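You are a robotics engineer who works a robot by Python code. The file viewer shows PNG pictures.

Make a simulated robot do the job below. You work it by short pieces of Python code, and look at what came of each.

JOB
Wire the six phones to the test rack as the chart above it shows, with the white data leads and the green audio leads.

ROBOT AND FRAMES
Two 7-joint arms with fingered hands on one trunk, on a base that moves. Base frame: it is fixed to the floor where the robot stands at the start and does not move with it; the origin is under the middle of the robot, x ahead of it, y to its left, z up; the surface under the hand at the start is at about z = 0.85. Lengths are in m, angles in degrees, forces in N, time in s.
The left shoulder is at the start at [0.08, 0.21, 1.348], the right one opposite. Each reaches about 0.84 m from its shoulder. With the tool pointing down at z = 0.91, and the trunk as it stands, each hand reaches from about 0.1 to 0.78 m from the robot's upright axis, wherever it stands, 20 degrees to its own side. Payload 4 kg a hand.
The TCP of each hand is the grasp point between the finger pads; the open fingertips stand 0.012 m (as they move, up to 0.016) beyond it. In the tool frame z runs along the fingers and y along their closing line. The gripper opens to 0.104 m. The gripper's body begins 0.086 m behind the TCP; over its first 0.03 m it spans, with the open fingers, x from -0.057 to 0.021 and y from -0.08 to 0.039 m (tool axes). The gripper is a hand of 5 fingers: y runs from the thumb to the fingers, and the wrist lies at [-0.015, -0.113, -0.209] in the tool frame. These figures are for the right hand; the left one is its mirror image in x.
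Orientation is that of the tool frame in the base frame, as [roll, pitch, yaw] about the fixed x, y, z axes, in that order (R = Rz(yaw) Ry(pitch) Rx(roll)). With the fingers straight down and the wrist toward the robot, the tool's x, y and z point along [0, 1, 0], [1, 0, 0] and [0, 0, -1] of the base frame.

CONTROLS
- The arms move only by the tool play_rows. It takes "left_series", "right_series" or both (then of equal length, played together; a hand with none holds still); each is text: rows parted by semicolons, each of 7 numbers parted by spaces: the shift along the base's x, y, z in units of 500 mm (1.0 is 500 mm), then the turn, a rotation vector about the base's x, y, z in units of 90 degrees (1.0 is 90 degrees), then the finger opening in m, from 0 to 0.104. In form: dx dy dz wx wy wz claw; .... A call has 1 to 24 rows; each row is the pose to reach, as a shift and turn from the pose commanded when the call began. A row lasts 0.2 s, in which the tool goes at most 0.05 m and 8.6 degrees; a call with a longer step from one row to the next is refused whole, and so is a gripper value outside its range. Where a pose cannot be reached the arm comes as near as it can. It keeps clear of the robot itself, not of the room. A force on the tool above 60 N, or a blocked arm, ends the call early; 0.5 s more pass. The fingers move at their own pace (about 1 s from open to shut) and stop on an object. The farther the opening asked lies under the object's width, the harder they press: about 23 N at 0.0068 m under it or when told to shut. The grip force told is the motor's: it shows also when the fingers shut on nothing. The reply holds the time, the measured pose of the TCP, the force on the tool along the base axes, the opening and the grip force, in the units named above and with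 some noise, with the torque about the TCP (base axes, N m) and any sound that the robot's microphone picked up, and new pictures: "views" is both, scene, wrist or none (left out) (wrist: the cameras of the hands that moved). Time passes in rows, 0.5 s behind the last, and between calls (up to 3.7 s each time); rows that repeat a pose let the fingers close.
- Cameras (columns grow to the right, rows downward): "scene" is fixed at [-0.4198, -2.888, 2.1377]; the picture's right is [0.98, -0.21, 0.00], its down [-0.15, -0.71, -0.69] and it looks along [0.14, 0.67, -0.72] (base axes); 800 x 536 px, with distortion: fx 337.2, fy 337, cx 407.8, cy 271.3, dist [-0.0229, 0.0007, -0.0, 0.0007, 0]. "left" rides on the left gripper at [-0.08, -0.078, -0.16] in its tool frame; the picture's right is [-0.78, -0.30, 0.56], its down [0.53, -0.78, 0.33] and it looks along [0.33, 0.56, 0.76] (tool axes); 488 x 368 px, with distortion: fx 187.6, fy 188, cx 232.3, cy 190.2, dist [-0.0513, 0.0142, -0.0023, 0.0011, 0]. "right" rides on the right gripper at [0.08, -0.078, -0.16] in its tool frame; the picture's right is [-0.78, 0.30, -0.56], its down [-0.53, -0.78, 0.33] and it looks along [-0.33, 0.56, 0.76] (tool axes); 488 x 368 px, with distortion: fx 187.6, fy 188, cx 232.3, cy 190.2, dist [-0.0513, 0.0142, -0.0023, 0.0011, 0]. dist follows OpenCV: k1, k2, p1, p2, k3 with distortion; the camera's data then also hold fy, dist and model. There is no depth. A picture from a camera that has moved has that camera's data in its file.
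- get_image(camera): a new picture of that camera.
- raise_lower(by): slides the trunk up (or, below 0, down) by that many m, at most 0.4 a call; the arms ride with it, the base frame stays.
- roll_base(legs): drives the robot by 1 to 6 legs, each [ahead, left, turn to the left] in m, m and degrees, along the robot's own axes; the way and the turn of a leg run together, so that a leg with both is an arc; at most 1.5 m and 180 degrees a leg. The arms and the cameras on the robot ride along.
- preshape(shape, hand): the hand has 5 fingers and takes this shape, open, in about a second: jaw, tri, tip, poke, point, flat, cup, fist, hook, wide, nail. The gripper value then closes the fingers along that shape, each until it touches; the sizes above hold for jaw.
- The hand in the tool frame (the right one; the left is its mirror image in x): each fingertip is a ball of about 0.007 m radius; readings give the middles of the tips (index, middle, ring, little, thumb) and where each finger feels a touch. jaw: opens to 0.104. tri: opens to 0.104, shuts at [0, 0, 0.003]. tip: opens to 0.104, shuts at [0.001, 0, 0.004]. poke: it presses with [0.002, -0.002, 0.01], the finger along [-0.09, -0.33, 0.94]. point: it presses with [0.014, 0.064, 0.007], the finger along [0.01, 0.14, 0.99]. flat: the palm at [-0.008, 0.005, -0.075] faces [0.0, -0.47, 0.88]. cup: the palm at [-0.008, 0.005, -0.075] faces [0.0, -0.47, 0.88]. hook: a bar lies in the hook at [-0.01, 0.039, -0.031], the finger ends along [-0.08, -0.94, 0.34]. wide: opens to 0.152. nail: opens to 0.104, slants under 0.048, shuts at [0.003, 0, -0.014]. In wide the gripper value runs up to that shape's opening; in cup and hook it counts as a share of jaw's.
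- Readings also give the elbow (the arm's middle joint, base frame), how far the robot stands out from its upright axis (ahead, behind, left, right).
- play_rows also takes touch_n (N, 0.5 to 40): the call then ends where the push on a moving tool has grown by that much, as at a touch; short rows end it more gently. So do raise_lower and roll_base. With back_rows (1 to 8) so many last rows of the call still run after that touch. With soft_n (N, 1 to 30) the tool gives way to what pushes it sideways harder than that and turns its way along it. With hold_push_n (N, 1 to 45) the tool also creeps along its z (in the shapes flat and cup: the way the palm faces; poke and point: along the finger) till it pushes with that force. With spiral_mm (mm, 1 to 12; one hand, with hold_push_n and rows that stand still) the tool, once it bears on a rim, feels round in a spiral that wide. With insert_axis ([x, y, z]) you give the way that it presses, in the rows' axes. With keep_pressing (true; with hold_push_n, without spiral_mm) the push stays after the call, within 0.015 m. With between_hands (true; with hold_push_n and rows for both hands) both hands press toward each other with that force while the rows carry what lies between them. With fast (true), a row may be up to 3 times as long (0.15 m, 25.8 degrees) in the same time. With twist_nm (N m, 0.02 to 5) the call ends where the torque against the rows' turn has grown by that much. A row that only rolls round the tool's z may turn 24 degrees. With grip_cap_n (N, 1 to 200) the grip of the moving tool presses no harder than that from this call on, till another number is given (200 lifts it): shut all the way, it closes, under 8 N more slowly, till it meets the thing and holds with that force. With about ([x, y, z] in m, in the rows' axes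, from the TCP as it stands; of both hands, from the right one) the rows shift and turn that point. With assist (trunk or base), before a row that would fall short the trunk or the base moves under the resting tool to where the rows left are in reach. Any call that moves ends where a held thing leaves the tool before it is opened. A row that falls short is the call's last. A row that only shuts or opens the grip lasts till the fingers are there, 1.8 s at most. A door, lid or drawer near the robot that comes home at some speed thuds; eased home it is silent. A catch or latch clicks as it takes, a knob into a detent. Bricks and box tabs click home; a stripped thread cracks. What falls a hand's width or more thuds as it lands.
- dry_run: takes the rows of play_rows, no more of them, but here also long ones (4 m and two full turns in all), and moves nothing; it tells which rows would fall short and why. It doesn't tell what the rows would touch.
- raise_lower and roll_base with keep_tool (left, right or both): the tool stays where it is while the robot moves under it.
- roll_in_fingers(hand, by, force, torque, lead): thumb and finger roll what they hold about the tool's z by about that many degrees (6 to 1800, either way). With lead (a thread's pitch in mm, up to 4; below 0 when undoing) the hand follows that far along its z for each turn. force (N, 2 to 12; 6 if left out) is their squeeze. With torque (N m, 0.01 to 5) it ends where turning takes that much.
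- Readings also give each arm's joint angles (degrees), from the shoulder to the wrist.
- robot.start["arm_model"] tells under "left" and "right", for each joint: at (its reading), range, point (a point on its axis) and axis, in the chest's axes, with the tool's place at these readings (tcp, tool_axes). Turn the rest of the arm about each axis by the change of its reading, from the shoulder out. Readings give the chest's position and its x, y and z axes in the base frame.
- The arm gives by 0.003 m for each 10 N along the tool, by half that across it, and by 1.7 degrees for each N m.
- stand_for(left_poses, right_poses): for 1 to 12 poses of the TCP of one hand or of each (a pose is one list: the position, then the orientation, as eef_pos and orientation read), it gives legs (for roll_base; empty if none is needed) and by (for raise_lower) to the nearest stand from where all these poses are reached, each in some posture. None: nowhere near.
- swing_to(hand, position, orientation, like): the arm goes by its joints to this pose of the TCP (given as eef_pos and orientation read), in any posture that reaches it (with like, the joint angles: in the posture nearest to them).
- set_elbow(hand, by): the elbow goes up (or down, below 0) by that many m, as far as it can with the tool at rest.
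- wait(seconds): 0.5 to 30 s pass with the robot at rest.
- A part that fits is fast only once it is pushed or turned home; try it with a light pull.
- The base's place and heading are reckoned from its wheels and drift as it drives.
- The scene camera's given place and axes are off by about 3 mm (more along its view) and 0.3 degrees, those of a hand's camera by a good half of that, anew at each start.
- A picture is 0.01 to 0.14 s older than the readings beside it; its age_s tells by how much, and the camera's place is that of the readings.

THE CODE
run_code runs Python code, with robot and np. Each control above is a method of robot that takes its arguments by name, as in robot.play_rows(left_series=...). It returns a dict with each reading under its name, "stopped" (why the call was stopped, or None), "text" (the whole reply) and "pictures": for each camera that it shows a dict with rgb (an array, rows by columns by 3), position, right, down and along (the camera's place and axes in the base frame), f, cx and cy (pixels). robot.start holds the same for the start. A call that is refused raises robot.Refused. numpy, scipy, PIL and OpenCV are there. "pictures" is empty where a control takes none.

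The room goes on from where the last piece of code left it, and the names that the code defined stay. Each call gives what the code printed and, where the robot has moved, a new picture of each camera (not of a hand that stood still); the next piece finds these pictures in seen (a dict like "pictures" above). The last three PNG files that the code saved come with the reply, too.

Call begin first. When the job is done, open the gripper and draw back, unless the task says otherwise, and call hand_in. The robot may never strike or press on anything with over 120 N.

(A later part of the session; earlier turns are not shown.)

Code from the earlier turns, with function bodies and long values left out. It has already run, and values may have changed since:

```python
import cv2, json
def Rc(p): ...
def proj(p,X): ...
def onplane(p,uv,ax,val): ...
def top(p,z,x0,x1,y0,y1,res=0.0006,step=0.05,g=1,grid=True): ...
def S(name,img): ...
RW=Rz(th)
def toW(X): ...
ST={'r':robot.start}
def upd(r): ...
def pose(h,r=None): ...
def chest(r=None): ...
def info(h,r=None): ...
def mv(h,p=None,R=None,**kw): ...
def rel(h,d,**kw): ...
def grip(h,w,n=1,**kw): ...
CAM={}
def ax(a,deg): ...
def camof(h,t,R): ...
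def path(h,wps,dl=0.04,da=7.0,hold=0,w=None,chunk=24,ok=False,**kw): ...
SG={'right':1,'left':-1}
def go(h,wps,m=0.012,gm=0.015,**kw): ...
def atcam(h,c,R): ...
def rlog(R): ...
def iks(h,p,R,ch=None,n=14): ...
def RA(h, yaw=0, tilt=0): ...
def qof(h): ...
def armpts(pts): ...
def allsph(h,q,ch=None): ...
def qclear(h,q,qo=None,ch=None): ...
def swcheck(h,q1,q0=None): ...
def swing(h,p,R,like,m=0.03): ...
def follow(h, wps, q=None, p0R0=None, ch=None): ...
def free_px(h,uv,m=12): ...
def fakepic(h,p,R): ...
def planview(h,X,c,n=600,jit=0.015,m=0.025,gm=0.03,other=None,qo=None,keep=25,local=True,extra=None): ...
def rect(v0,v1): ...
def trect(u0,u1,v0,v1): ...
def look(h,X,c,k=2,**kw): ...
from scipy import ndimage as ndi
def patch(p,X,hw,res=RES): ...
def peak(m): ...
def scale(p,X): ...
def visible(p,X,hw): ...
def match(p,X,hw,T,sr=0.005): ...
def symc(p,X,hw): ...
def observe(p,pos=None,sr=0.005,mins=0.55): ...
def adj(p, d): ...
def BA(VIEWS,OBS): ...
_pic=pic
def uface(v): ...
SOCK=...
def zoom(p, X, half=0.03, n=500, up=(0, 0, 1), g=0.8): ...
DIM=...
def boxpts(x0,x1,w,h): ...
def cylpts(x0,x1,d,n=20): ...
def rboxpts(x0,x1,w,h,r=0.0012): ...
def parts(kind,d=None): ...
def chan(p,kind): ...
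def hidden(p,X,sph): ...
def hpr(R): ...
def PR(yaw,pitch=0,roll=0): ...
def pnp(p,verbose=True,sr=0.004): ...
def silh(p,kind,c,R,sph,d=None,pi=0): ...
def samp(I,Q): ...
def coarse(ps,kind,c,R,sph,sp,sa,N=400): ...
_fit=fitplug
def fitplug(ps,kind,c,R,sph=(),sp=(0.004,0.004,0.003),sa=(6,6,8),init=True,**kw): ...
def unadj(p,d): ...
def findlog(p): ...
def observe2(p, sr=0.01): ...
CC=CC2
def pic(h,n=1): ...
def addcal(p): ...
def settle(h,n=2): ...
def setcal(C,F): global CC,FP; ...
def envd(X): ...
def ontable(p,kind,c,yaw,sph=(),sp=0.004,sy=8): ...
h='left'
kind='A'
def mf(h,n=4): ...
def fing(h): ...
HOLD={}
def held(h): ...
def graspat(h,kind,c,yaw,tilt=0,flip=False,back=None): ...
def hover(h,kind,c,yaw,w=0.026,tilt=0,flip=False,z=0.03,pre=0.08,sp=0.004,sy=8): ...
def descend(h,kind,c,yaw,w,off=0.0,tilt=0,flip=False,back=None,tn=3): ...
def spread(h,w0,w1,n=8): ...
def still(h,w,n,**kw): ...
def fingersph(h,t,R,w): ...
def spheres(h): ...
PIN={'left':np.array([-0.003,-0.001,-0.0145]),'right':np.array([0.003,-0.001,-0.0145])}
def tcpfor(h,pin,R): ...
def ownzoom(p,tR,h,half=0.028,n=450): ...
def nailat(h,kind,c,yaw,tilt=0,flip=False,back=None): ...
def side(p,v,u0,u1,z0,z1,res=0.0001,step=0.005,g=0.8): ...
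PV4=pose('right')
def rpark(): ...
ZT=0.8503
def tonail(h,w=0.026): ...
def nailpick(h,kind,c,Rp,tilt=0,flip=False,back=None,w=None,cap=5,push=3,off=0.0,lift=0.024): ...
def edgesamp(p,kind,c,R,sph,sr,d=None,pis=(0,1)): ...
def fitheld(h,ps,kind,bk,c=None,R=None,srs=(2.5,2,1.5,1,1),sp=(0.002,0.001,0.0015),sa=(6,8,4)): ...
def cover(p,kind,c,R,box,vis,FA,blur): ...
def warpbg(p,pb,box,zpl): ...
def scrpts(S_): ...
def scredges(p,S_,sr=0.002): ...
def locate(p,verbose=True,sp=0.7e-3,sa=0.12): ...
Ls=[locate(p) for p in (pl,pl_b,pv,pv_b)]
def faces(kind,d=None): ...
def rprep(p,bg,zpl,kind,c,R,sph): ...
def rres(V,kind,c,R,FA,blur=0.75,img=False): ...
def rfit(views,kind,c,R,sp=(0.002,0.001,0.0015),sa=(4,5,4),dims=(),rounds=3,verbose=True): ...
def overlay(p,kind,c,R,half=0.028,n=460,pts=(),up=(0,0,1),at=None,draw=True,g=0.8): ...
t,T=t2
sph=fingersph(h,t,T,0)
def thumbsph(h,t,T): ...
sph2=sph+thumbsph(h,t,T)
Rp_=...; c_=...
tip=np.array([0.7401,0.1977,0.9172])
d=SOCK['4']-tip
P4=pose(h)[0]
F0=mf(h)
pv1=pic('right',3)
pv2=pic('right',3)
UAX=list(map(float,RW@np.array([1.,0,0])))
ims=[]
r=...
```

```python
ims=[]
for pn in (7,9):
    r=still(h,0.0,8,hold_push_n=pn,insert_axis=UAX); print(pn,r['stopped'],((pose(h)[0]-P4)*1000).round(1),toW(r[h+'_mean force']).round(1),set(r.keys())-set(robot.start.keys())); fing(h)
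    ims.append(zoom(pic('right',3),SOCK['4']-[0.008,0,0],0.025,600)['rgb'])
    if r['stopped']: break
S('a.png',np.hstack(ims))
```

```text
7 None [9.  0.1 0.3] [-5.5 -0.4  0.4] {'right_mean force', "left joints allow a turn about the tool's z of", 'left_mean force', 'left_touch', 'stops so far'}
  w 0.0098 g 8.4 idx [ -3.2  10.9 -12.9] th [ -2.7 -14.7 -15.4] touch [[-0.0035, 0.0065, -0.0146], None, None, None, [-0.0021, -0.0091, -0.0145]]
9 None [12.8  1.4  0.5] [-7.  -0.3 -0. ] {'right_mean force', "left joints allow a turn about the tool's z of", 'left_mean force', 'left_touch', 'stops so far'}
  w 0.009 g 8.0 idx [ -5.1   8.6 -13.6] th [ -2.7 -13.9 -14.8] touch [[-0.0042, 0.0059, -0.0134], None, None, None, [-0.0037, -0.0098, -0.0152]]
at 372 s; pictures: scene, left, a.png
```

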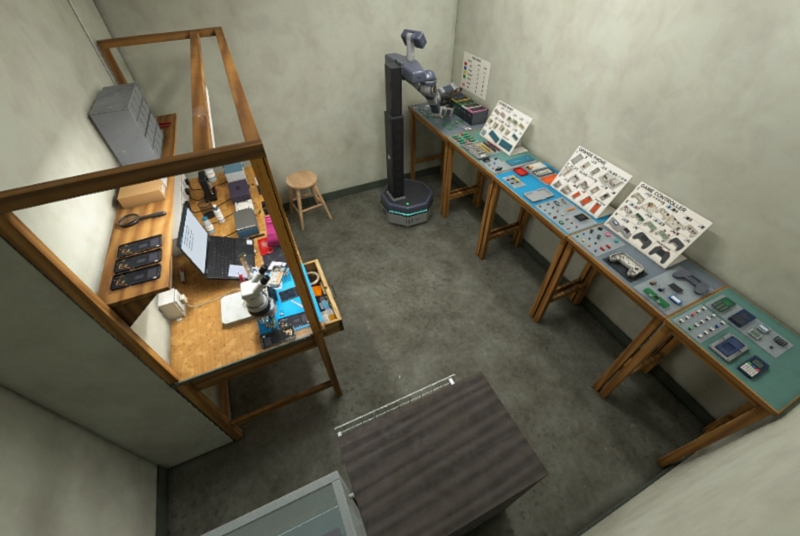

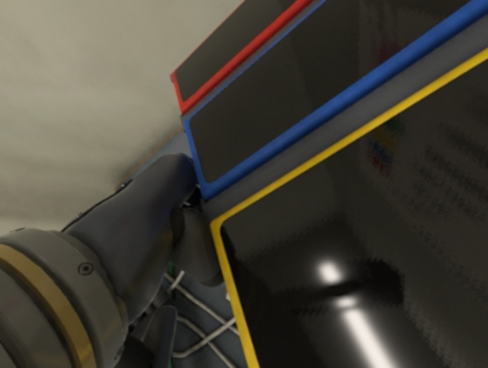

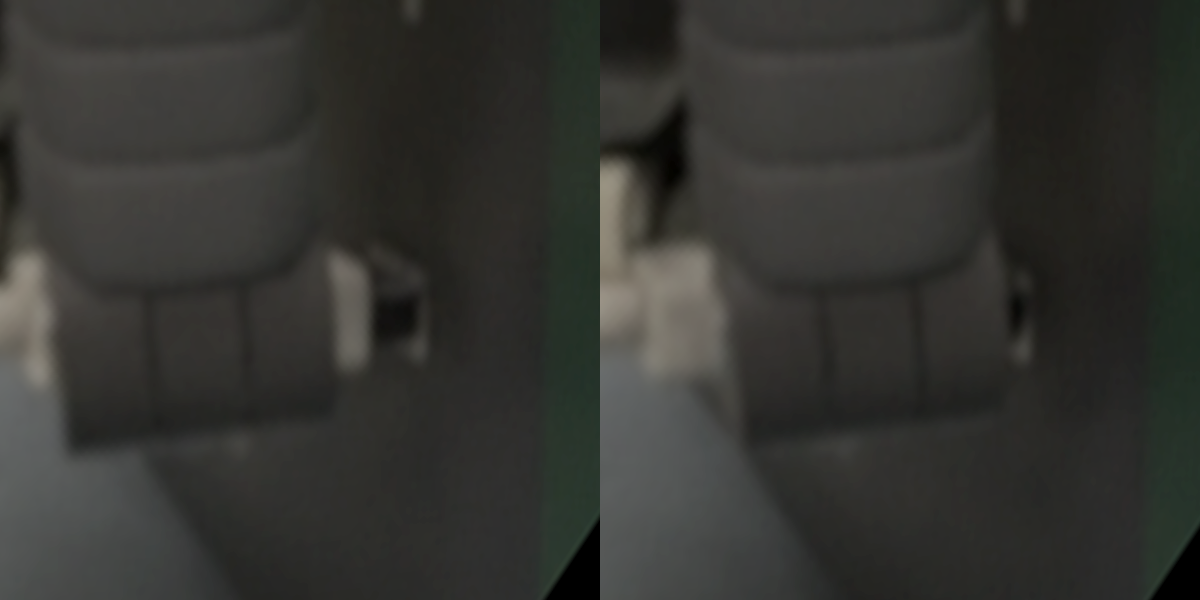

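```python
ims=[]
def extra(r): return {k:r[k] for k in set(r.keys())-set(robot.start.keys()) if not any(s in k for s in ('mean force','allow','_touch','so far'))}
def seated(k,kind,p,half=0.03,n=600,draw=True): return overlay(p,kind,SOCK[k],PR(0),half,n,draw=draw,at=SOCK[k]-[0.013,0,0],g=0.65)
for pn in (9,10):
    r=still(h,0.0,5,hold_push_n=pn,insert_axis=UAX); print(pn,r['stopped'],((pose(h)[0]-P4)*1000).round(1),toW(r[h+'_mean force']).round(1),extra(r)); fing(h)
    ims.append(seated('4',kind,pic('right',3)))
    if r['stopped'] or extra(r) or (pose(h)[0]-P4)[0]>0.017: break
S('a.png',np.hstack(ims))
```

```text
9 None [13.4  0.5 -0.1] [-7.6 -0.3  0.1] {}
  w 0.0091 g 8.0 idx [ -3.9   9.1 -14.4] th [ -2.7 -13.9 -14.8] touch [[-0.0036, 0.0065, -0.0147], None, None, None, [-0.0024, -0.0094, -0.0154]]
10 None [13.6  0.4 -0.2] [-9.3 -0.3  0.3] {}
  w 0.0091 g 7.9 idx [ -3.9   9.1 -14.4] th [ -2.7 -13.9 -14.8] touch [[-0.004, 0.0067, -0.0147], None, None, None, [-0.0032, -0.0086, -0.0154]]
at 374 s; pictures: scene, a.png
```

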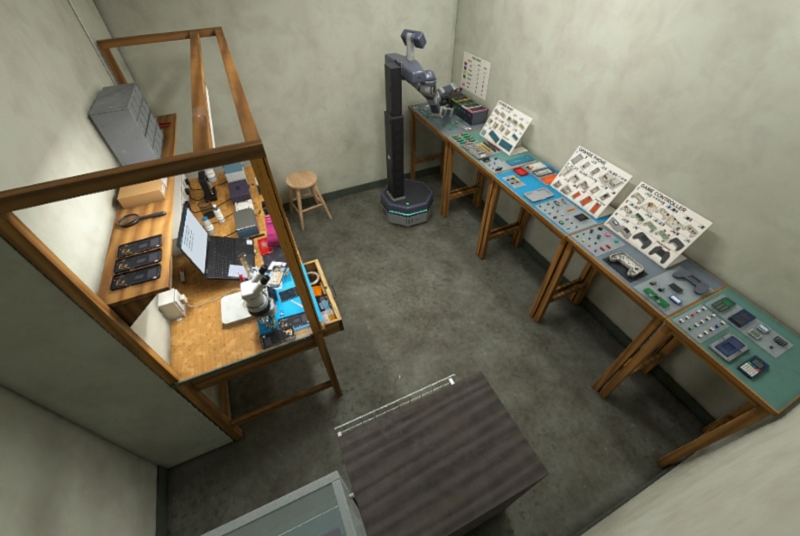

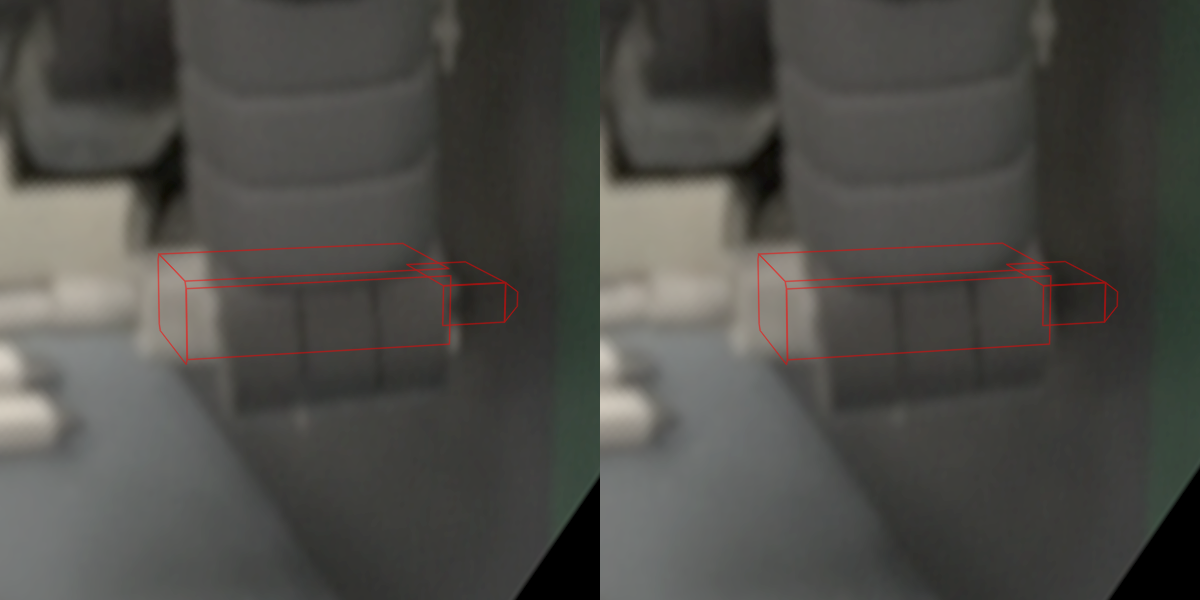

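```python
print(mf(h))
rel(h,[-0.0025,0,0],dl=0.001,hold=2); print(mf(h),(pose(h)[0]-P4)*1000)
def turn(h,Rd,about,**kw):
    t,T=pose(h); about=np.asarray(about,float); rv=rlog(Rd); n=max(1,int(np.ceil(np.degrees(np.linalg.norm(rv))/2.5)))
    wps=[]
    for i in range(1,n+1):
        Ri=cv2.Rodrigues(rv*i/n)[0]; wps.append((about+Ri@(t-about),Ri@T))
    return path(h,wps,**kw)
def pinof(h): t,T=pose(h); return t+T@PIN[h]
turn(h,ax([0,1,0],-8),pinof(h),hold=2); print(mf(h)); fing(h); Q0=pinof(h)
ims=[seated('4',kind,pic('right',3))]
r=still(h,0.0,8,hold_push_n=9,insert_axis=UAX); print(r['stopped'],((pinof(h)-Q0)*1000).round(1),toW(r[h+'_mean force']).round(1),extra(r)); fing(h)
ims.append(seated('4',kind,pic('right',3))); S('a.png',np.hstack(ims))
```

```text
[-10.02  -0.18   0.37]
[-6.19 -0.51 -1.13] [12.9503  0.2244  0.    ]
[-4.46 -0.61 -1.51]
  w 0.0082 g 8.0 idx [ -4.5  10.4 -13.6] th [ -2.8 -12.9 -15.2] touch [[-0.0042, 0.0071, -0.0134], None, None, None, [-0.0031, -0.0086, -0.0153]]
None [ 4.6 -0.2 -0.8] [-6.8 -0.2 -0.4] {}
  w 0.0083 g 8.0 idx [ -4.5  10.4 -13.6] th [ -3.  -13.2 -16.1] touch [[-0.0031, 0.0075, -0.0143], None, None, None, [-0.0025, -0.0094, -0.0143]]
at 381 s; pictures: scene, left, a.png
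```

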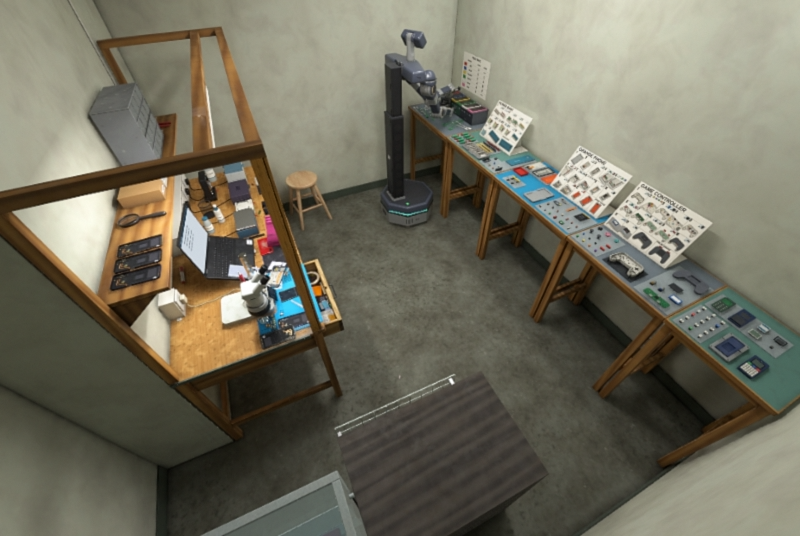

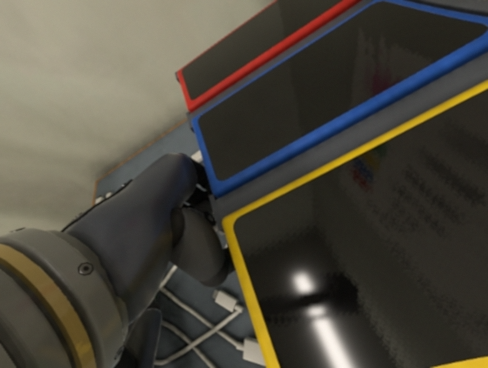

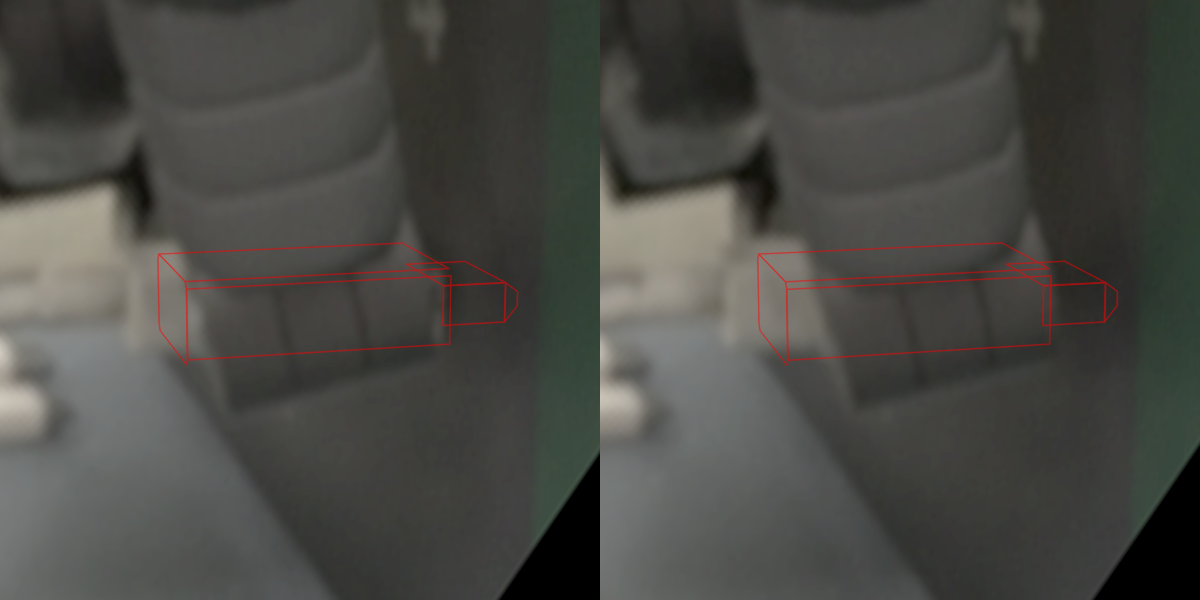

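```python
rel(h,[-0.002,0,0],dl=0.001,hold=2); print(mf(h)); 
r=still(h,0.022,3); print(extra(r),mf(h)); fing(h)
rel(h,[-0.006,0,0.025],dl=0.006,hold=1)
rel(h,[-0.05,0,0.02],dl=0.015,hold=2); info(h)
pv=locate(pic('right',3)); pl=locate(pic(h,3))
S('a.png',np.vstack([np.hstack([seated('4',kind,p,draw=d,n=500) for p in (pv,pl)]) for d in (False,True)]))
```

```text
[-3.85  0.4  -0.64]
{} [ 0.25 -0.09  0.25]
  w 0.0235 g 0.0 idx [ -2.5  19.3 -14.1] th [ -2.2 -20.  -14.5] touch None
left p [0.6972 0.1974 0.9291] x [-0.98  0.   -0.18] z [ 0.18 -0.01 -0.98] F [ 0.6 -0.5  0.2] T [0.01 0.02 0.01] w 0.0235 g 0.2 
   q [-46.8, 48.9, 72.9, 86.4, -75.4, -74.7, 66.2] elb [ 0.393 -0.068  1.067] stop None
locate right 2 0 shift [ 0.54 -0.4  -0.23] rot [0.05 0.04 0.04] med 0.3
locate left 0 57 shift [-0.06  0.11 -0.11] rot [-0.04 -0.03 -0.01] med 0.12
at 389 s; pictures: scene, left, a.png
```

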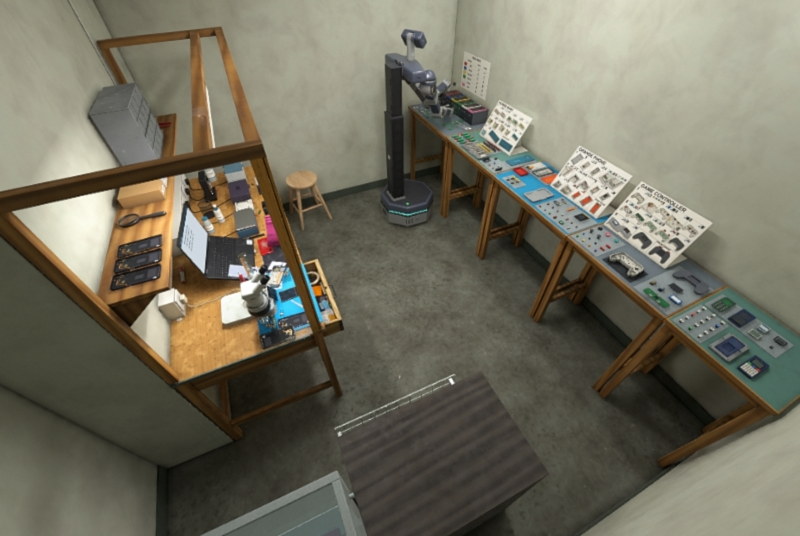

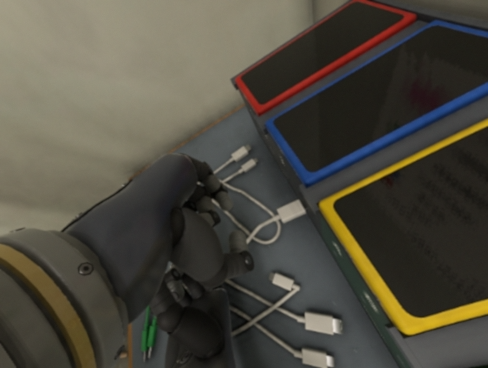

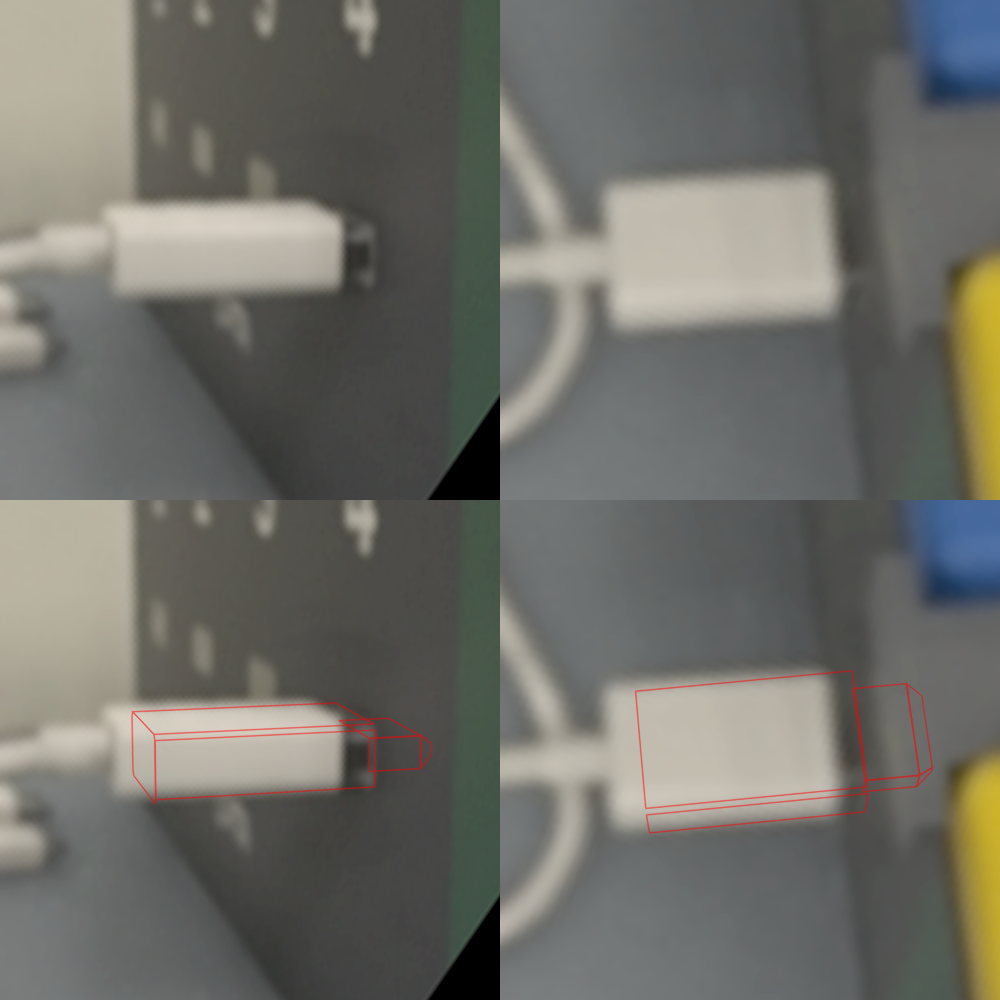

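```python
def totip(h,w=0.026,shape='tip'):
    upd(robot.preshape(shape=shape,hand=h)); grip(h,0.045,1); grip(h,0.034,1); grip(h,w,2)
rel(h,[-0.0,0,0.03]); totip(h)
TP=np.array([0,0,0.0035])
R=RA(h,0,20); pin=SOCK['4']+[-0.0033-0.018,0.001,0]; t=pin-R@TP
go(h,[(t+[-0.012,0,0.045],R),(t+[-0.006,0,0.02],R)],m=0.003,gm=0.0,dl=0.015,hold=2)
mv(h,t,R,dl=0.004,hold=2,touch_n=3); 
still(h,0.0,2,grip_cap_n=6); fing(h); print(mf(h))
still(h,0.0,3,grip_cap_n=12); fing(h); print(mf(h))
still(h,0.0,3,grip_cap_n=18); fing(h); print(mf(h))
S('a.png',np.hstack([seated('4',kind,p,n=500) for p in (pic('right',3),pic(h,2))]))
```

```text
w 0.0111 g 5.5 idx [-1.2 12.8  4. ] th [  0.3 -13.8   3.6] touch [[-0.0007, 0.0076, 0.0036], None, None, None, [0.0001, -0.0074, 0.0033]]
[0.   0.3  0.12]
  w 0.0118 g 12.7 idx [-0.7 12.   3.8] th [ -0.7 -12.3   2.2] touch [[-0.0016, 0.008, 0.0041], None, None, None, [-0.001, -0.0075, 0.003]]
[-0.66  0.27  0.31]
  w 0.0106 g 17.7 idx [-2.7 13.2  3.5] th [ -0.7 -12.3   2.2] touch [[-0.0034, 0.0081, 0.0034], None, None, None, [-0.0013, -0.008, 0.0031]]
[-1.6   1.71 -0.28]
at 404 s; pictures: scene, left, a.png
```

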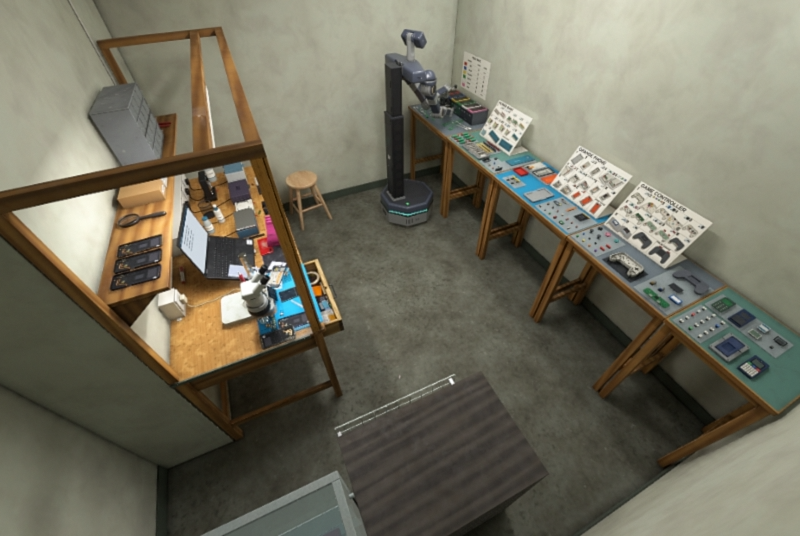

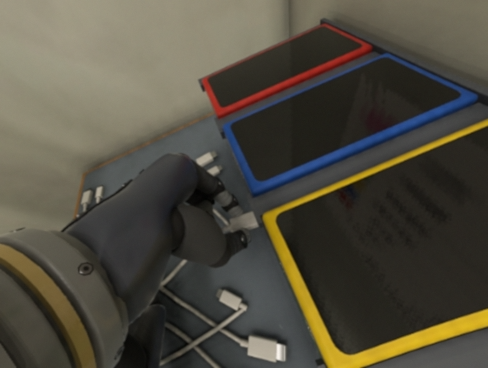

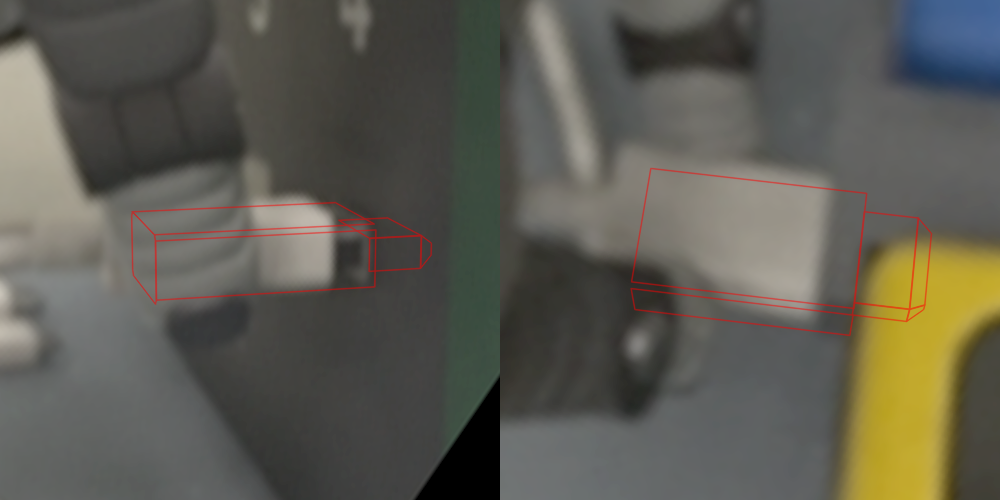

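```python
Q0=pose(h)[0]; ims=[]
for pn in (6,9,12,14):
    r=still(h,0.0,5,hold_push_n=pn,insert_axis=UAX); print(pn,r['stopped'],((pose(h)[0]-Q0)*1000).round(1),toW(r[h+'_mean force']).round(1),extra(r)); fing(h)
    ims.append(seated('4',kind,pic('right',2),n=400))
    if r['stopped'] or extra(r) or (pose(h)[0]-Q0)[0]>0.008: break
S('a.png',np.hstack(ims))
```

```text
6 None [ 0.4 -0.1 -0.5] [-4.7  1.8  0.1] {}
  w 0.0107 g 18.4 idx [-2.7 13.2  3.5] th [ -0.3 -11.6   1.9] touch [[-0.0028, 0.0082, 0.0041], None, None, None, [-0.0005, -0.0075, 0.002]]
9 None [0.9 0.9 0.7] [-7.7  0.7  0.2] {}
  w 0.0103 g 17.7 idx [-2.5 11.6  4.7] th [ -1.3 -12.2   2.3] touch [[-0.0018, 0.0077, 0.0039], None, None, None, [-0.0019, -0.0078, 0.0032]]
12 None [ 6.  -1.3 -0.1] [-8.2 -0.5  0.2] {'heard': 'snap'}
  w 0.0095 g 18.2 idx [-1.2 11.2  4. ] th [ -2.3 -13.2   3.3] touch [[-0.001, 0.0069, 0.0039], None, None, None, [-0.0011, -0.0093, 0.0031]]
at 408 s; pictures: scene, left, a.png
```

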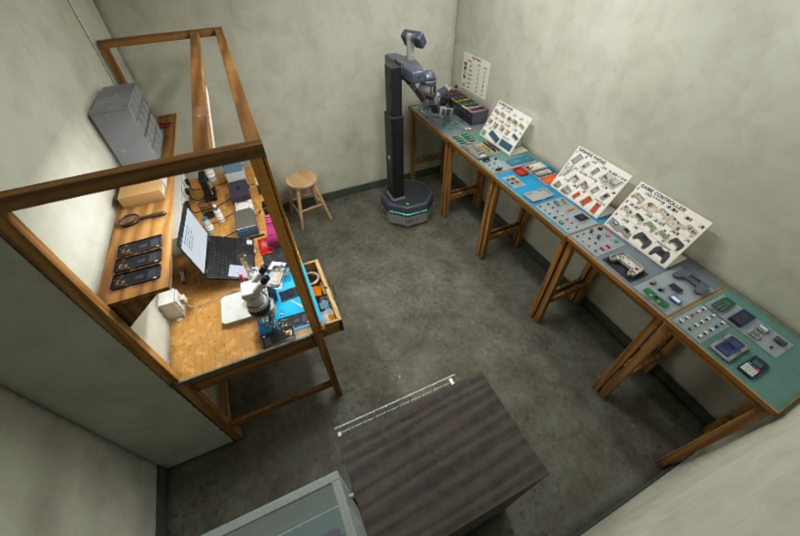

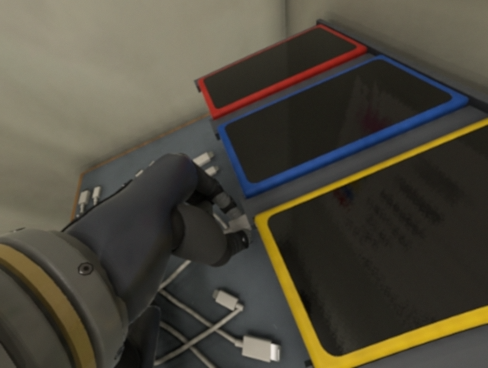

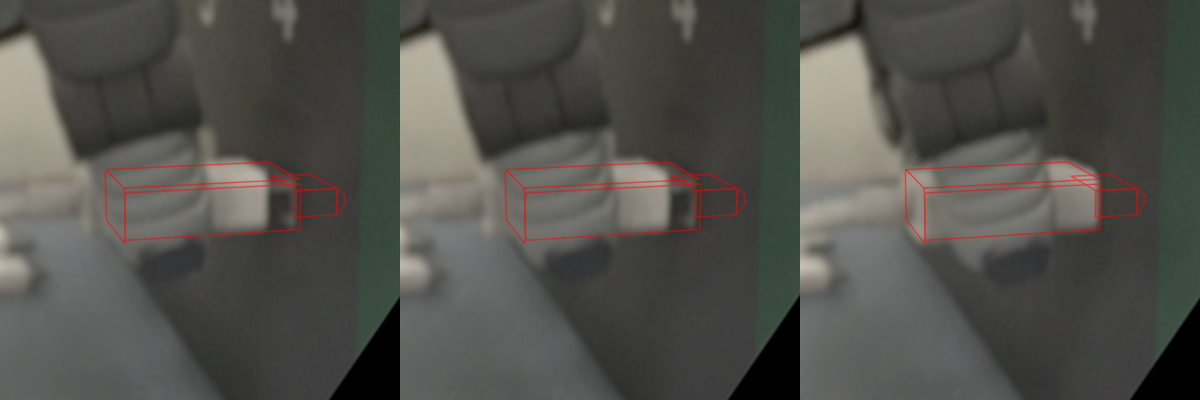

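```python
UNEG=[-x for x in UAX]
def unload(h):
    for i in range(3):
        F=mf(h,3)
        if abs(F[0])<1.2: break
        rel(h,[np.clip(F[0]*0.00028,-0.003,0.003),0,0],dl=0.001,hold=1)
    return F
print(unload(h)); Q0=pose(h)[0]
r=still(h,0.0,6,hold_push_n=3,insert_axis=UNEG); print('pull',((pose(h)[0]-Q0)*1000).round(1),toW(r[h+'_mean force']).round(1),extra(r))
print(unload(h))
r=still(h,0.022,3); print(extra(r))
rel(h,[-0.008,0,0.025],dl=0.006); rel(h,[-0.04,0,0.03],dl=0.015,hold=2)
pv=locate(pic('right',3)); pl=locate(pic(h,3))
S('a.png',np.hstack([seated('4',kind,p,n=500) for p in (pv,pl)]))
DONE=['4']
```

```text
[-1.42  0.11 -0.09]
pull [-2.7  0.4 -0.5] [ 2.  -0.3  0.1] {}
[3.17 0.18 0.06]
{}
locate right 2 0 shift [ 0.43 -0.43 -0.1 ] rot [0.01 0.04 0.02] med 0.26
locate left 1 65 shift [ 0.43 -1.21 -0.09] rot [0.   0.03 0.03] med 0.26
at 421 s; pictures: scene, left, a.png
```

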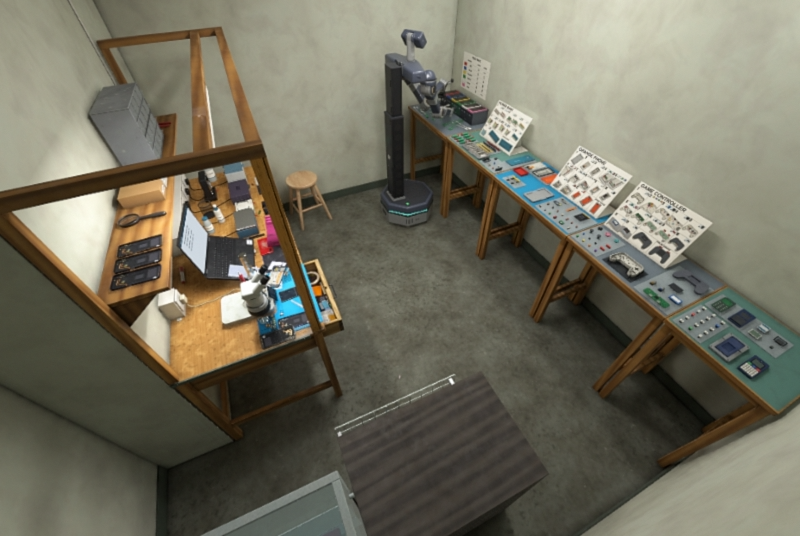

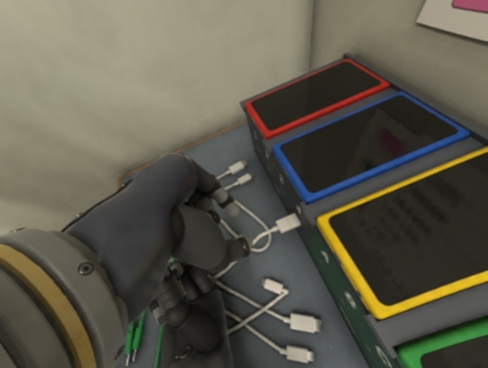

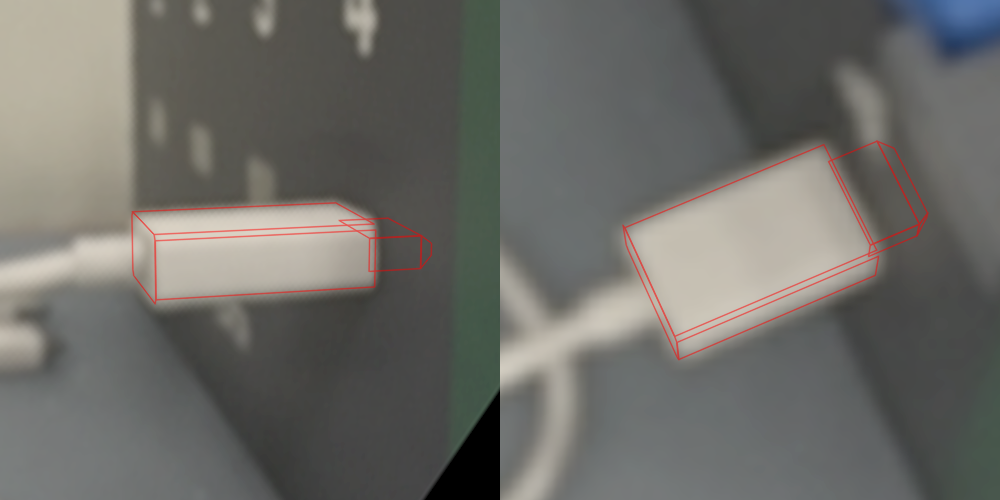

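```python
def pic(h,n=1):
    p=_pic(h,n); p['q']=qof(h); p['ch']=chest(); q=adj(p,CC[int(h=='right')]); q['raw']=p
    t,T=p['tcp']; c,M=camof(h,t,T)
    if np.linalg.norm(c-q['position'])<0.004:
        M0=Rc(q); q['position']=(c+q['position'])/2; q['right'],q['down'],q['along']=cv2.Rodrigues(rlog(M@M0.T)/2)[0]@M0
    return q
BACK={'A':0.019,'C':0.017,'J':0.0175}
def ontable(p,kind,c,yaw,sph=(),sp=0.004,sy=8,z=0.0):
    c=np.array([c[0],c[1],ZT+z+DIM[kind]['H']/2]); ps=p if isinstance(p,list) else [p]
    c1,R1=coarse(ps,kind,c,PR(yaw),sph,(sp,sp,0.0003),(0.7,0.7,sy),N=600)
    global edgesamp
    e=edgesamp; edgesamp=edgesamp_body
    try: return _fit(ps,kind,c1,R1,sph,(sp,sp,0.0003),(0.7,0.7,sy),srs=(2,1.5,1,1))
    finally: edgesamp=e
def edgesamp_body(p,kind,c,R,sph,sr,d=None):
    s=silh(p,kind,c,R,sph,d)
    if s is None: return []
    a,b,t,n,Xl,uv=s
    o=np.arange(-sr-0.5,sr+0.51,0.1); I=samp(chan(p,kind),uv[:,None]+n[:,None]*o[None,:,None])
    g=-ndi.gaussian_filter1d(I,4,axis=1,order=1,mode='nearest')*10
    k=(g*np.exp(-0.5*(o/(sr*1.5))**2)).argmax(1)
    gm=g[np.arange(len(k)),k]; ok=(k>3)&(k<len(o)-4)&(gm>4)
    w=np.clip(g-0.6*gm[:,None],0,None)*(np.abs(o[None]-o[k][:,None])<1.0); off=(w*o).sum(1)/np.maximum(w.sum(1),1e-9)
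    return [(0,a[ok],b[ok],t[ok],n[ok],(uv+n*off[:,None])[ok],np.clip(gm[ok]/20,0.3,1))] if ok.any() else []
def refit(h,kind,c,yaw,**kw):
    p=pic(h,2); c,Rp=ontable(p,kind,c,yaw,fingersph(h,*pose(h),0),**kw); return p,c,Rp
def tview(p,kind,c,Rp,half=0.07,n=700):
    res=2*half/n; z=ZT+0.005; m=c-Rp[:,0]*0.015
    im=top(p,z,m[0]-half,m[0]+half,m[1]-half,m[1]+half,res,0.02,g=0.8,grid=False)
    for x in parts(kind)[:2]:
        Y=onplane(p,proj(p,c+x@Rp.T),2,z); q=np.c_[(m[1]+half-Y[:,1])/res,(m[0]+half-Y[:,0])/res]
        cv2.polylines(im,[np.round(cv2.convexHull(q.astype(np.float32))*16).astype(np.int32)],True,(255,0,0),1,cv2.LINE_AA,4)
    return im
kind='A'; c=np.array([0.741,0.350,0.854]); yaw=5
t,R=graspat(h,kind,c,yaw)
go(h,[([0.68,0.30,0.96],RA(h,0,8)),(t+[-0.012,0,0.035],RA(h,yaw,5))],m=0.005,chunk=6,w=0.026,hold=2); info(h)
p,c,Rp=refit(h,kind,c,yaw)
S('a.png',tview(p,kind,c,Rp))
```

```text
left p [0.7112 0.3498 0.8968] x [-0.99 -0.08 -0.09] z [ 0.08  0.01 -1.  ] F [-0.7 -0.4 -0.2] T [-0.   -0.01 -0.01] w 0.0246 g 0.0 
   q [-16.7, 52.4, 68.1, 67.5, -75.8, -67.1, 60.0] elb [0.472 0.022 1.079] stop None
A front [735.6 350.1 854.3] ypr [5.6 0.5 0.1] n [53] rms [0.07] sd [0.4 0.3 0.6 1.4 1.4 0.9]
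at 424 s; pictures: scene, left, a.png
```

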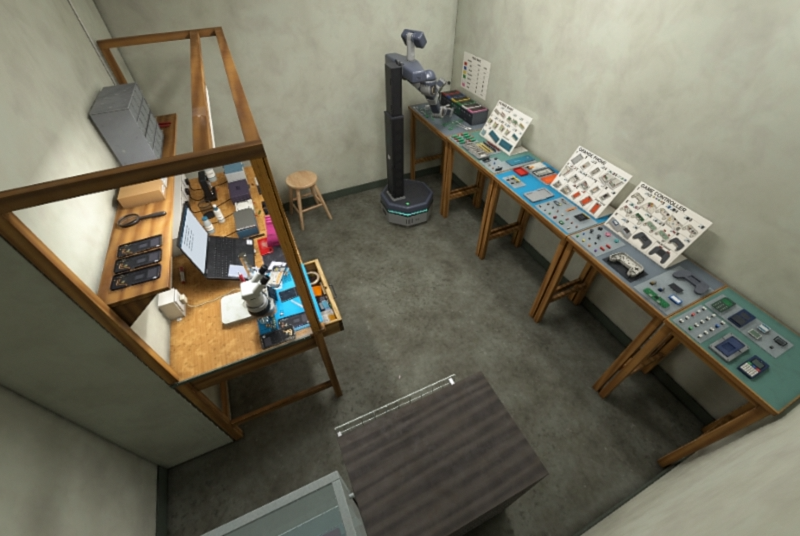

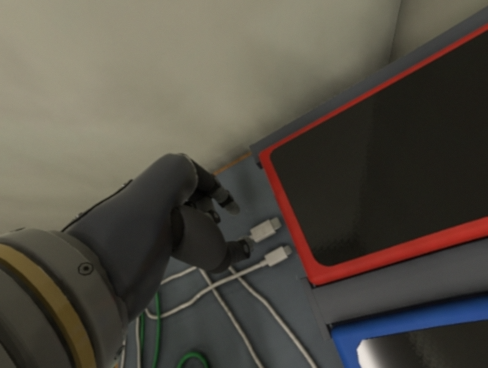

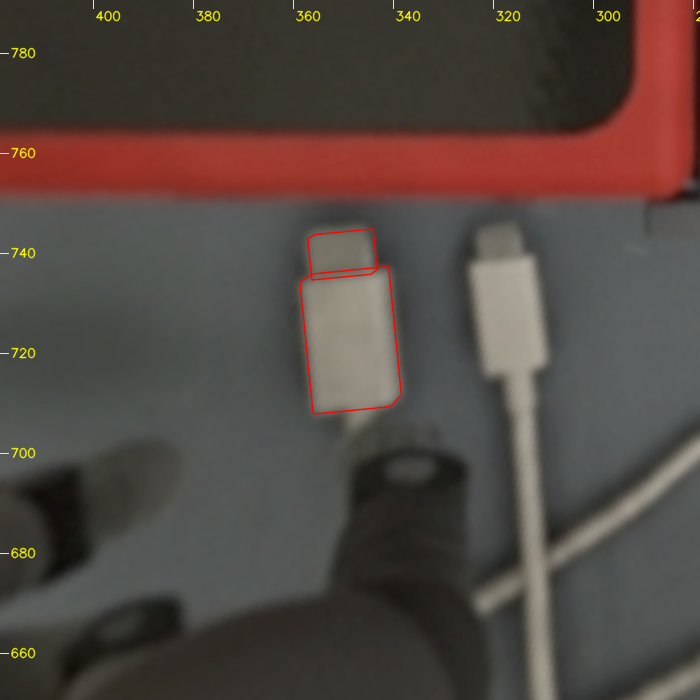

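```python
def clearside(h,kind,c,Rp,w0=None,w1=0.086,flip=False,back=0.014,off=0.0):
    w0=w0 or DIM[kind]['W']+0.006
    p1,t,R=descend(h,kind,c,hpr(Rp)[0],w0,back=back,flip=flip,off=off)
    rel(h,[0,0,0.0018],hold=1); spread(h,w0,w1,10); rel(h,[0,0,0.022],dl=0.012)
clearside(h,kind,c,Rp)
tonail(h); p,c,Rp=refit(h,kind,c,hpr(Rp)[0],sp=0.002,sy=4)
im=tview(p,kind,c,Rp,n=500)
nailpick(h,kind,c,Rp)
still(h,0.0,3,grip_cap_n=8); fing(h)
def ownzoom(p,h,half=0.028,n=500):
    T=Rc(p).T@CAM[h][1]; t=p['position']-T@CAM[h][0]
    return zoom(p,t+T@(PIN[h]+[0.008*SG[h],0,0]),half,n,up=T[:,0]*SG[h],g=0.7)['rgb']
S('a.png',np.hstack([im,ownzoom(pic(h,2),h)]))
```

```text
STOPPED stopped in row 13 (left hand): the force on the tool changed by as much as was asked; the commanded pose now lies on the row's line, as far along as the tool got
down: z 0.8622 dz -0.1 dxy [ 0.5 -3.4] F [ 0.45 -0.27  1.89]
  w 0.0256 g 9.5 idx [-0.1 18.8  3. ] th [ -0.1 -18.6   3.2] touch [None, None, None, None, [-0.0045, -0.0223, 0.0117]]
A front [737.1 348.8 854.2] ypr [ 4.8 -0.1  0.1] n [13] rms [0.11] sd [0.7 1.7 0.6 1.4 1.4 4.5] 
STOPPED stopped in row 13 (left hand): the force on the tool changed by as much as was asked; the commanded pose now lies on the row's line, as far along as the tool got
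touch at [-0.8  0.3 -0.2]
None [-1.1  0.1 -0.5] [0.29, 0.15, 2.14]
  w 0.0264 g 0.1 idx [ -2.2  20.1 -14.5] th [ -1.3 -21.4 -15.4] touch [[-0.0056, 0.0164, -0.0066], None, None, None, None]
None [-1.   0.9 -1.3] [-0.52, 0.59, 2.86]
  w 0.0139 g 4.4 idx [ -4.7  12.9 -14.8] th [ -3.3 -13.5 -16.1] touch [[-0.004, 0.0105, -0.0119], None, None, None, [-0.0026, -0.0088, -0.0136]]
  w 0.0119 g 5.8 idx [ -2.7  12.9 -14.5] th [ -3.3 -13.5 -16.1] touch [[-0.0029, 0.0072, -0.0131], None, None, None, [-0.0028, -0.0099, -0.0135]]
  w 0.0103 g 8.1 idx [ -4.2  11.8 -14. ] th [ -3.3 -14.2 -14.9] touch [[-0.0021, 0.0065, -0.0126], None, None, None, [-0.0024, -0.0086, -0.0122]]
at 454 s; pictures: scene, left, a.png
```

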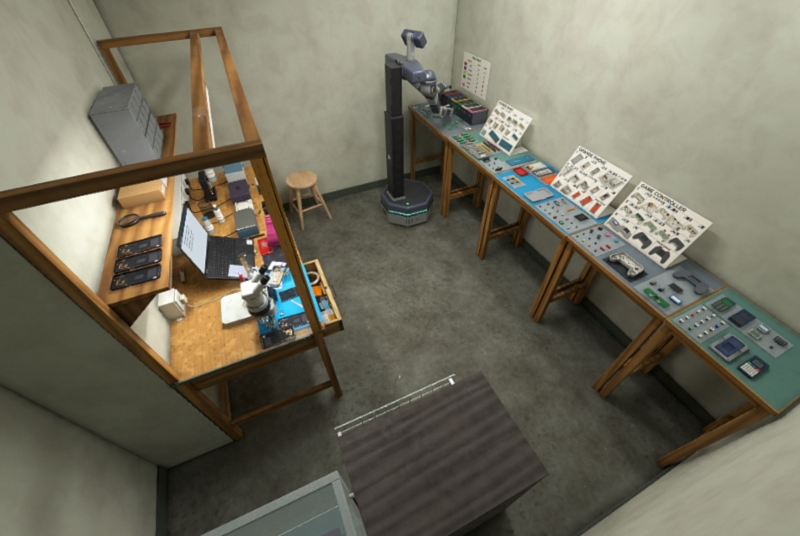

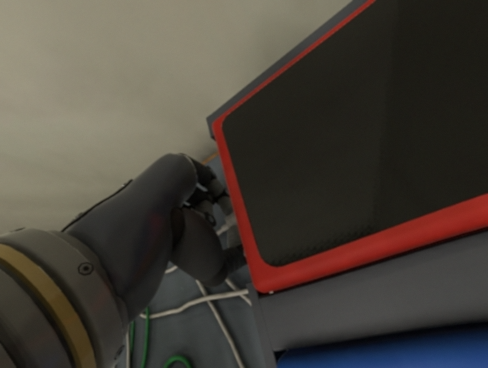

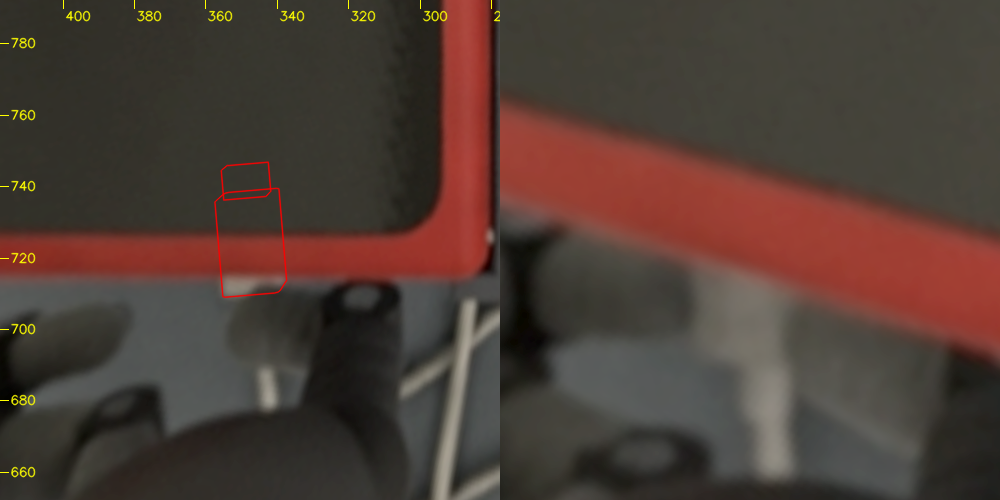

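```python
OT={'left':'right','right':'left'}
RV={'right':PV4[1]}; 
MIR=np.diag([1.,-1,1]); RV['left']=MIR@PV4[1]@np.diag([-1.,1,1])
def viewer(o,v,z,u=0.718,R=None):
    return atcam(o,[u,v,z],RV[o] if R is None else R)
def meas(h,kind,bk,init=None,sa=(3,6,4),show=True,name='a.png',d1=(0,0,0.022),d2=(-0.006,0.008,0.0)):
    # hand stands at the station; two more pictures give the backgrounds
    o=OT[h]; d1=np.array(d1,float); d2=np.array(d2,float)*[1,-SG[h],1]
    rel(h,d1,dl=0.011,hold=1); a1=pic(h,2); b1=pic(o,2)
    rel(h,d2-d1*0.5,dl=0.011,hold=1); a2=pic(h,2)
    rel(h,-d2-d1*0.5,dl=0.008,hold=2); a=locate(pic(h,2)); b=locate(pic(o,3))
    a['rgb']=np.minimum(np.minimum(a['rgb'],a1['rgb']),a2['rgb'])
    M=dict(h=h,kind=kind,bk=bk,a=a,b=b,b1=b1); MS['m']=M
    T=Rc(a).T@CAM[h][1]; t=a['position']-T@CAM[h][0]; M['tT']=(t,T); M['read']=pose(h)
    M['sph']=fingersph(h,t,T,0); M['sph2']=M['sph']+thumbsph(h,t,T)
    return refine(init,sa,name)
MS={}
def refine(init=None,sa=(3,6,4),name='a.png',dz=None,pitch=None,yaw=0,dv=0,sp=(0.002,0.001,0.0015)):
    M=MS['m']; h,kind,bk=M['h'],M['kind'],M['bk']; t,T=M['tT']; R0=T@RA(h,0,0).T
    views=[(M['a'],None,None,M['sph']),(M['b'],M['b1'],None,M['sph2'])]
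    if init is not None: c,R=init
    else:
        # coarse search of height, pitch and reach on the difference picture of the side camera
        b=M['b']; D=np.abs(b['rgb'].astype(np.float32)-M['b1']['rgb']).mean(2); D=np.clip(D,0,25); d=DIM[kind]; best=None
        xs=np.r_[np.linspace(-0.005,-0.0007,5),np.linspace(0.0007,d['l']-0.001,7)]; hh=np.where(xs<0,d['H'],d['h'])/2
        ins=np.vstack([np.c_[xs,0*xs,hh*k] for k in (-0.65,0,0.65)]); outs=np.vstack([np.c_[xs,0*xs,(hh+0.0016)*k] for k in (-1,1)]+[[[d['l']+e,0,z] for z in (-0.001,0,0.001) for e in (0.0012,0.0025)]])
        for pt in (np.arange(-18,19,2) if pitch is None else [pitch]):
            R=R0@PR(yaw,pt)
            for z in (np.arange(-0.007,0.0021,0.0005) if dz is None else [dz]):
                for dx in np.arange(-0.004,0.0041,0.001):
                    c=t+T@PIN[h]+R@[bk+dx,dv,z]
                    s=samp(D,proj(b,c+ins@R.T)[None]).mean()-samp(D,proj(b,c+outs@R.T)[None]).mean()-0.5*((z+0.002)/0.003)**2-0.3*(pt/10)**2
                    if best is None or s>best[0]: best=(s,c,R)
        s,c,R=best
    c,R=rfit(views,kind,c,R,sa=sa,sp=sp)
    HOLD[h]=(kind,T.T@(c-t),T.T@R); M['fit']=(c,R)
    print('  rel. to pinch (mm)',(R.T@(c-t-T@PIN[h])*1000).round(1),'in hand',hpr(R0.T@R),'cam-read',((t-M['read'][0])*1000).round(1))
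    S(name,np.vstack([np.hstack([overlay(M['a'],kind,c,R,0.022,440,up=R[:,0],g=0.65,draw=dr),overlay(M['b'],kind,c,R,0.022,440,draw=dr)]) for dr in (False,True)]))
    return c,R
def station(h,v,z,u=0.703,tilt=2,dv=0.165,via=None,vcam=None,pre=True):
    o=OT[h]; R=RA(h,0,tilt)
    go(h,(via or [])+[(tcpfor(h,[u,v,z+0.002],R),R)],m=0.004,gm=0.01,dl=0.02,da=5,chunk=8,hold=1); fing(h)
    p,Rr=viewer(o,v+SG[h]*dv if vcam is None else vcam,z)
    go(o,([(p+[-0.03,SG[h]*0.06,0.02],Rr)] if pre else [])+[(p,Rr)],m=0.008,gm=0.008,chunk=8,hold=2); info(o)
rel(h,[-0.015,0,0.04],dl=0.015)
station(h,0.225,0.955,vcam=0.04,pre=False)
c,Rp=meas(h,kind,BACK[kind])
```

```text
w 0.0098 g 8.1 idx [ -4.2  11.8 -13.3] th [ -2.3 -14.2 -14.3] touch [[-0.0007, 0.0064, -0.0102], None, None, None, [0.0, -0.0089, -0.0092]]
right p [0.6172 0.2022 0.9722] x [0.99 0.13 0.05] z [-0.14  0.83  0.53] F [ 0.7  0.3 -0.4] T [-0.01 -0.02  0.04] w 0.0301 g 0.2 
   q [-32.9, 39.9, -10.8, 33.0, 102.6, -58.9, 69.3] elb [ 0.404 -0.221  1.027] stop None
locate left 0 53 shift [ 0.49 -0.32  0.33] rot [0.01 0.01 0.  ] med 0.21
locate right 2 0 shift [ 0.3  -0.28 -0.76] rot [0.03 0.07 0.04] med 0.22
A tip [732.7 225.  948.7] hpr [-0.6 -5.5 14.4] sd [0.06 0.11 0.15 0.74 0.78 0.49] noise [4.4, 3.0] {}
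  rel. to pinch (mm) [20.3 -0.8 -5.3] in hand [-0.4 -7.2 14.4] cam-read [0.4 0.4 0.6]
at 462 s; pictures: scene, right, left, a.png
```

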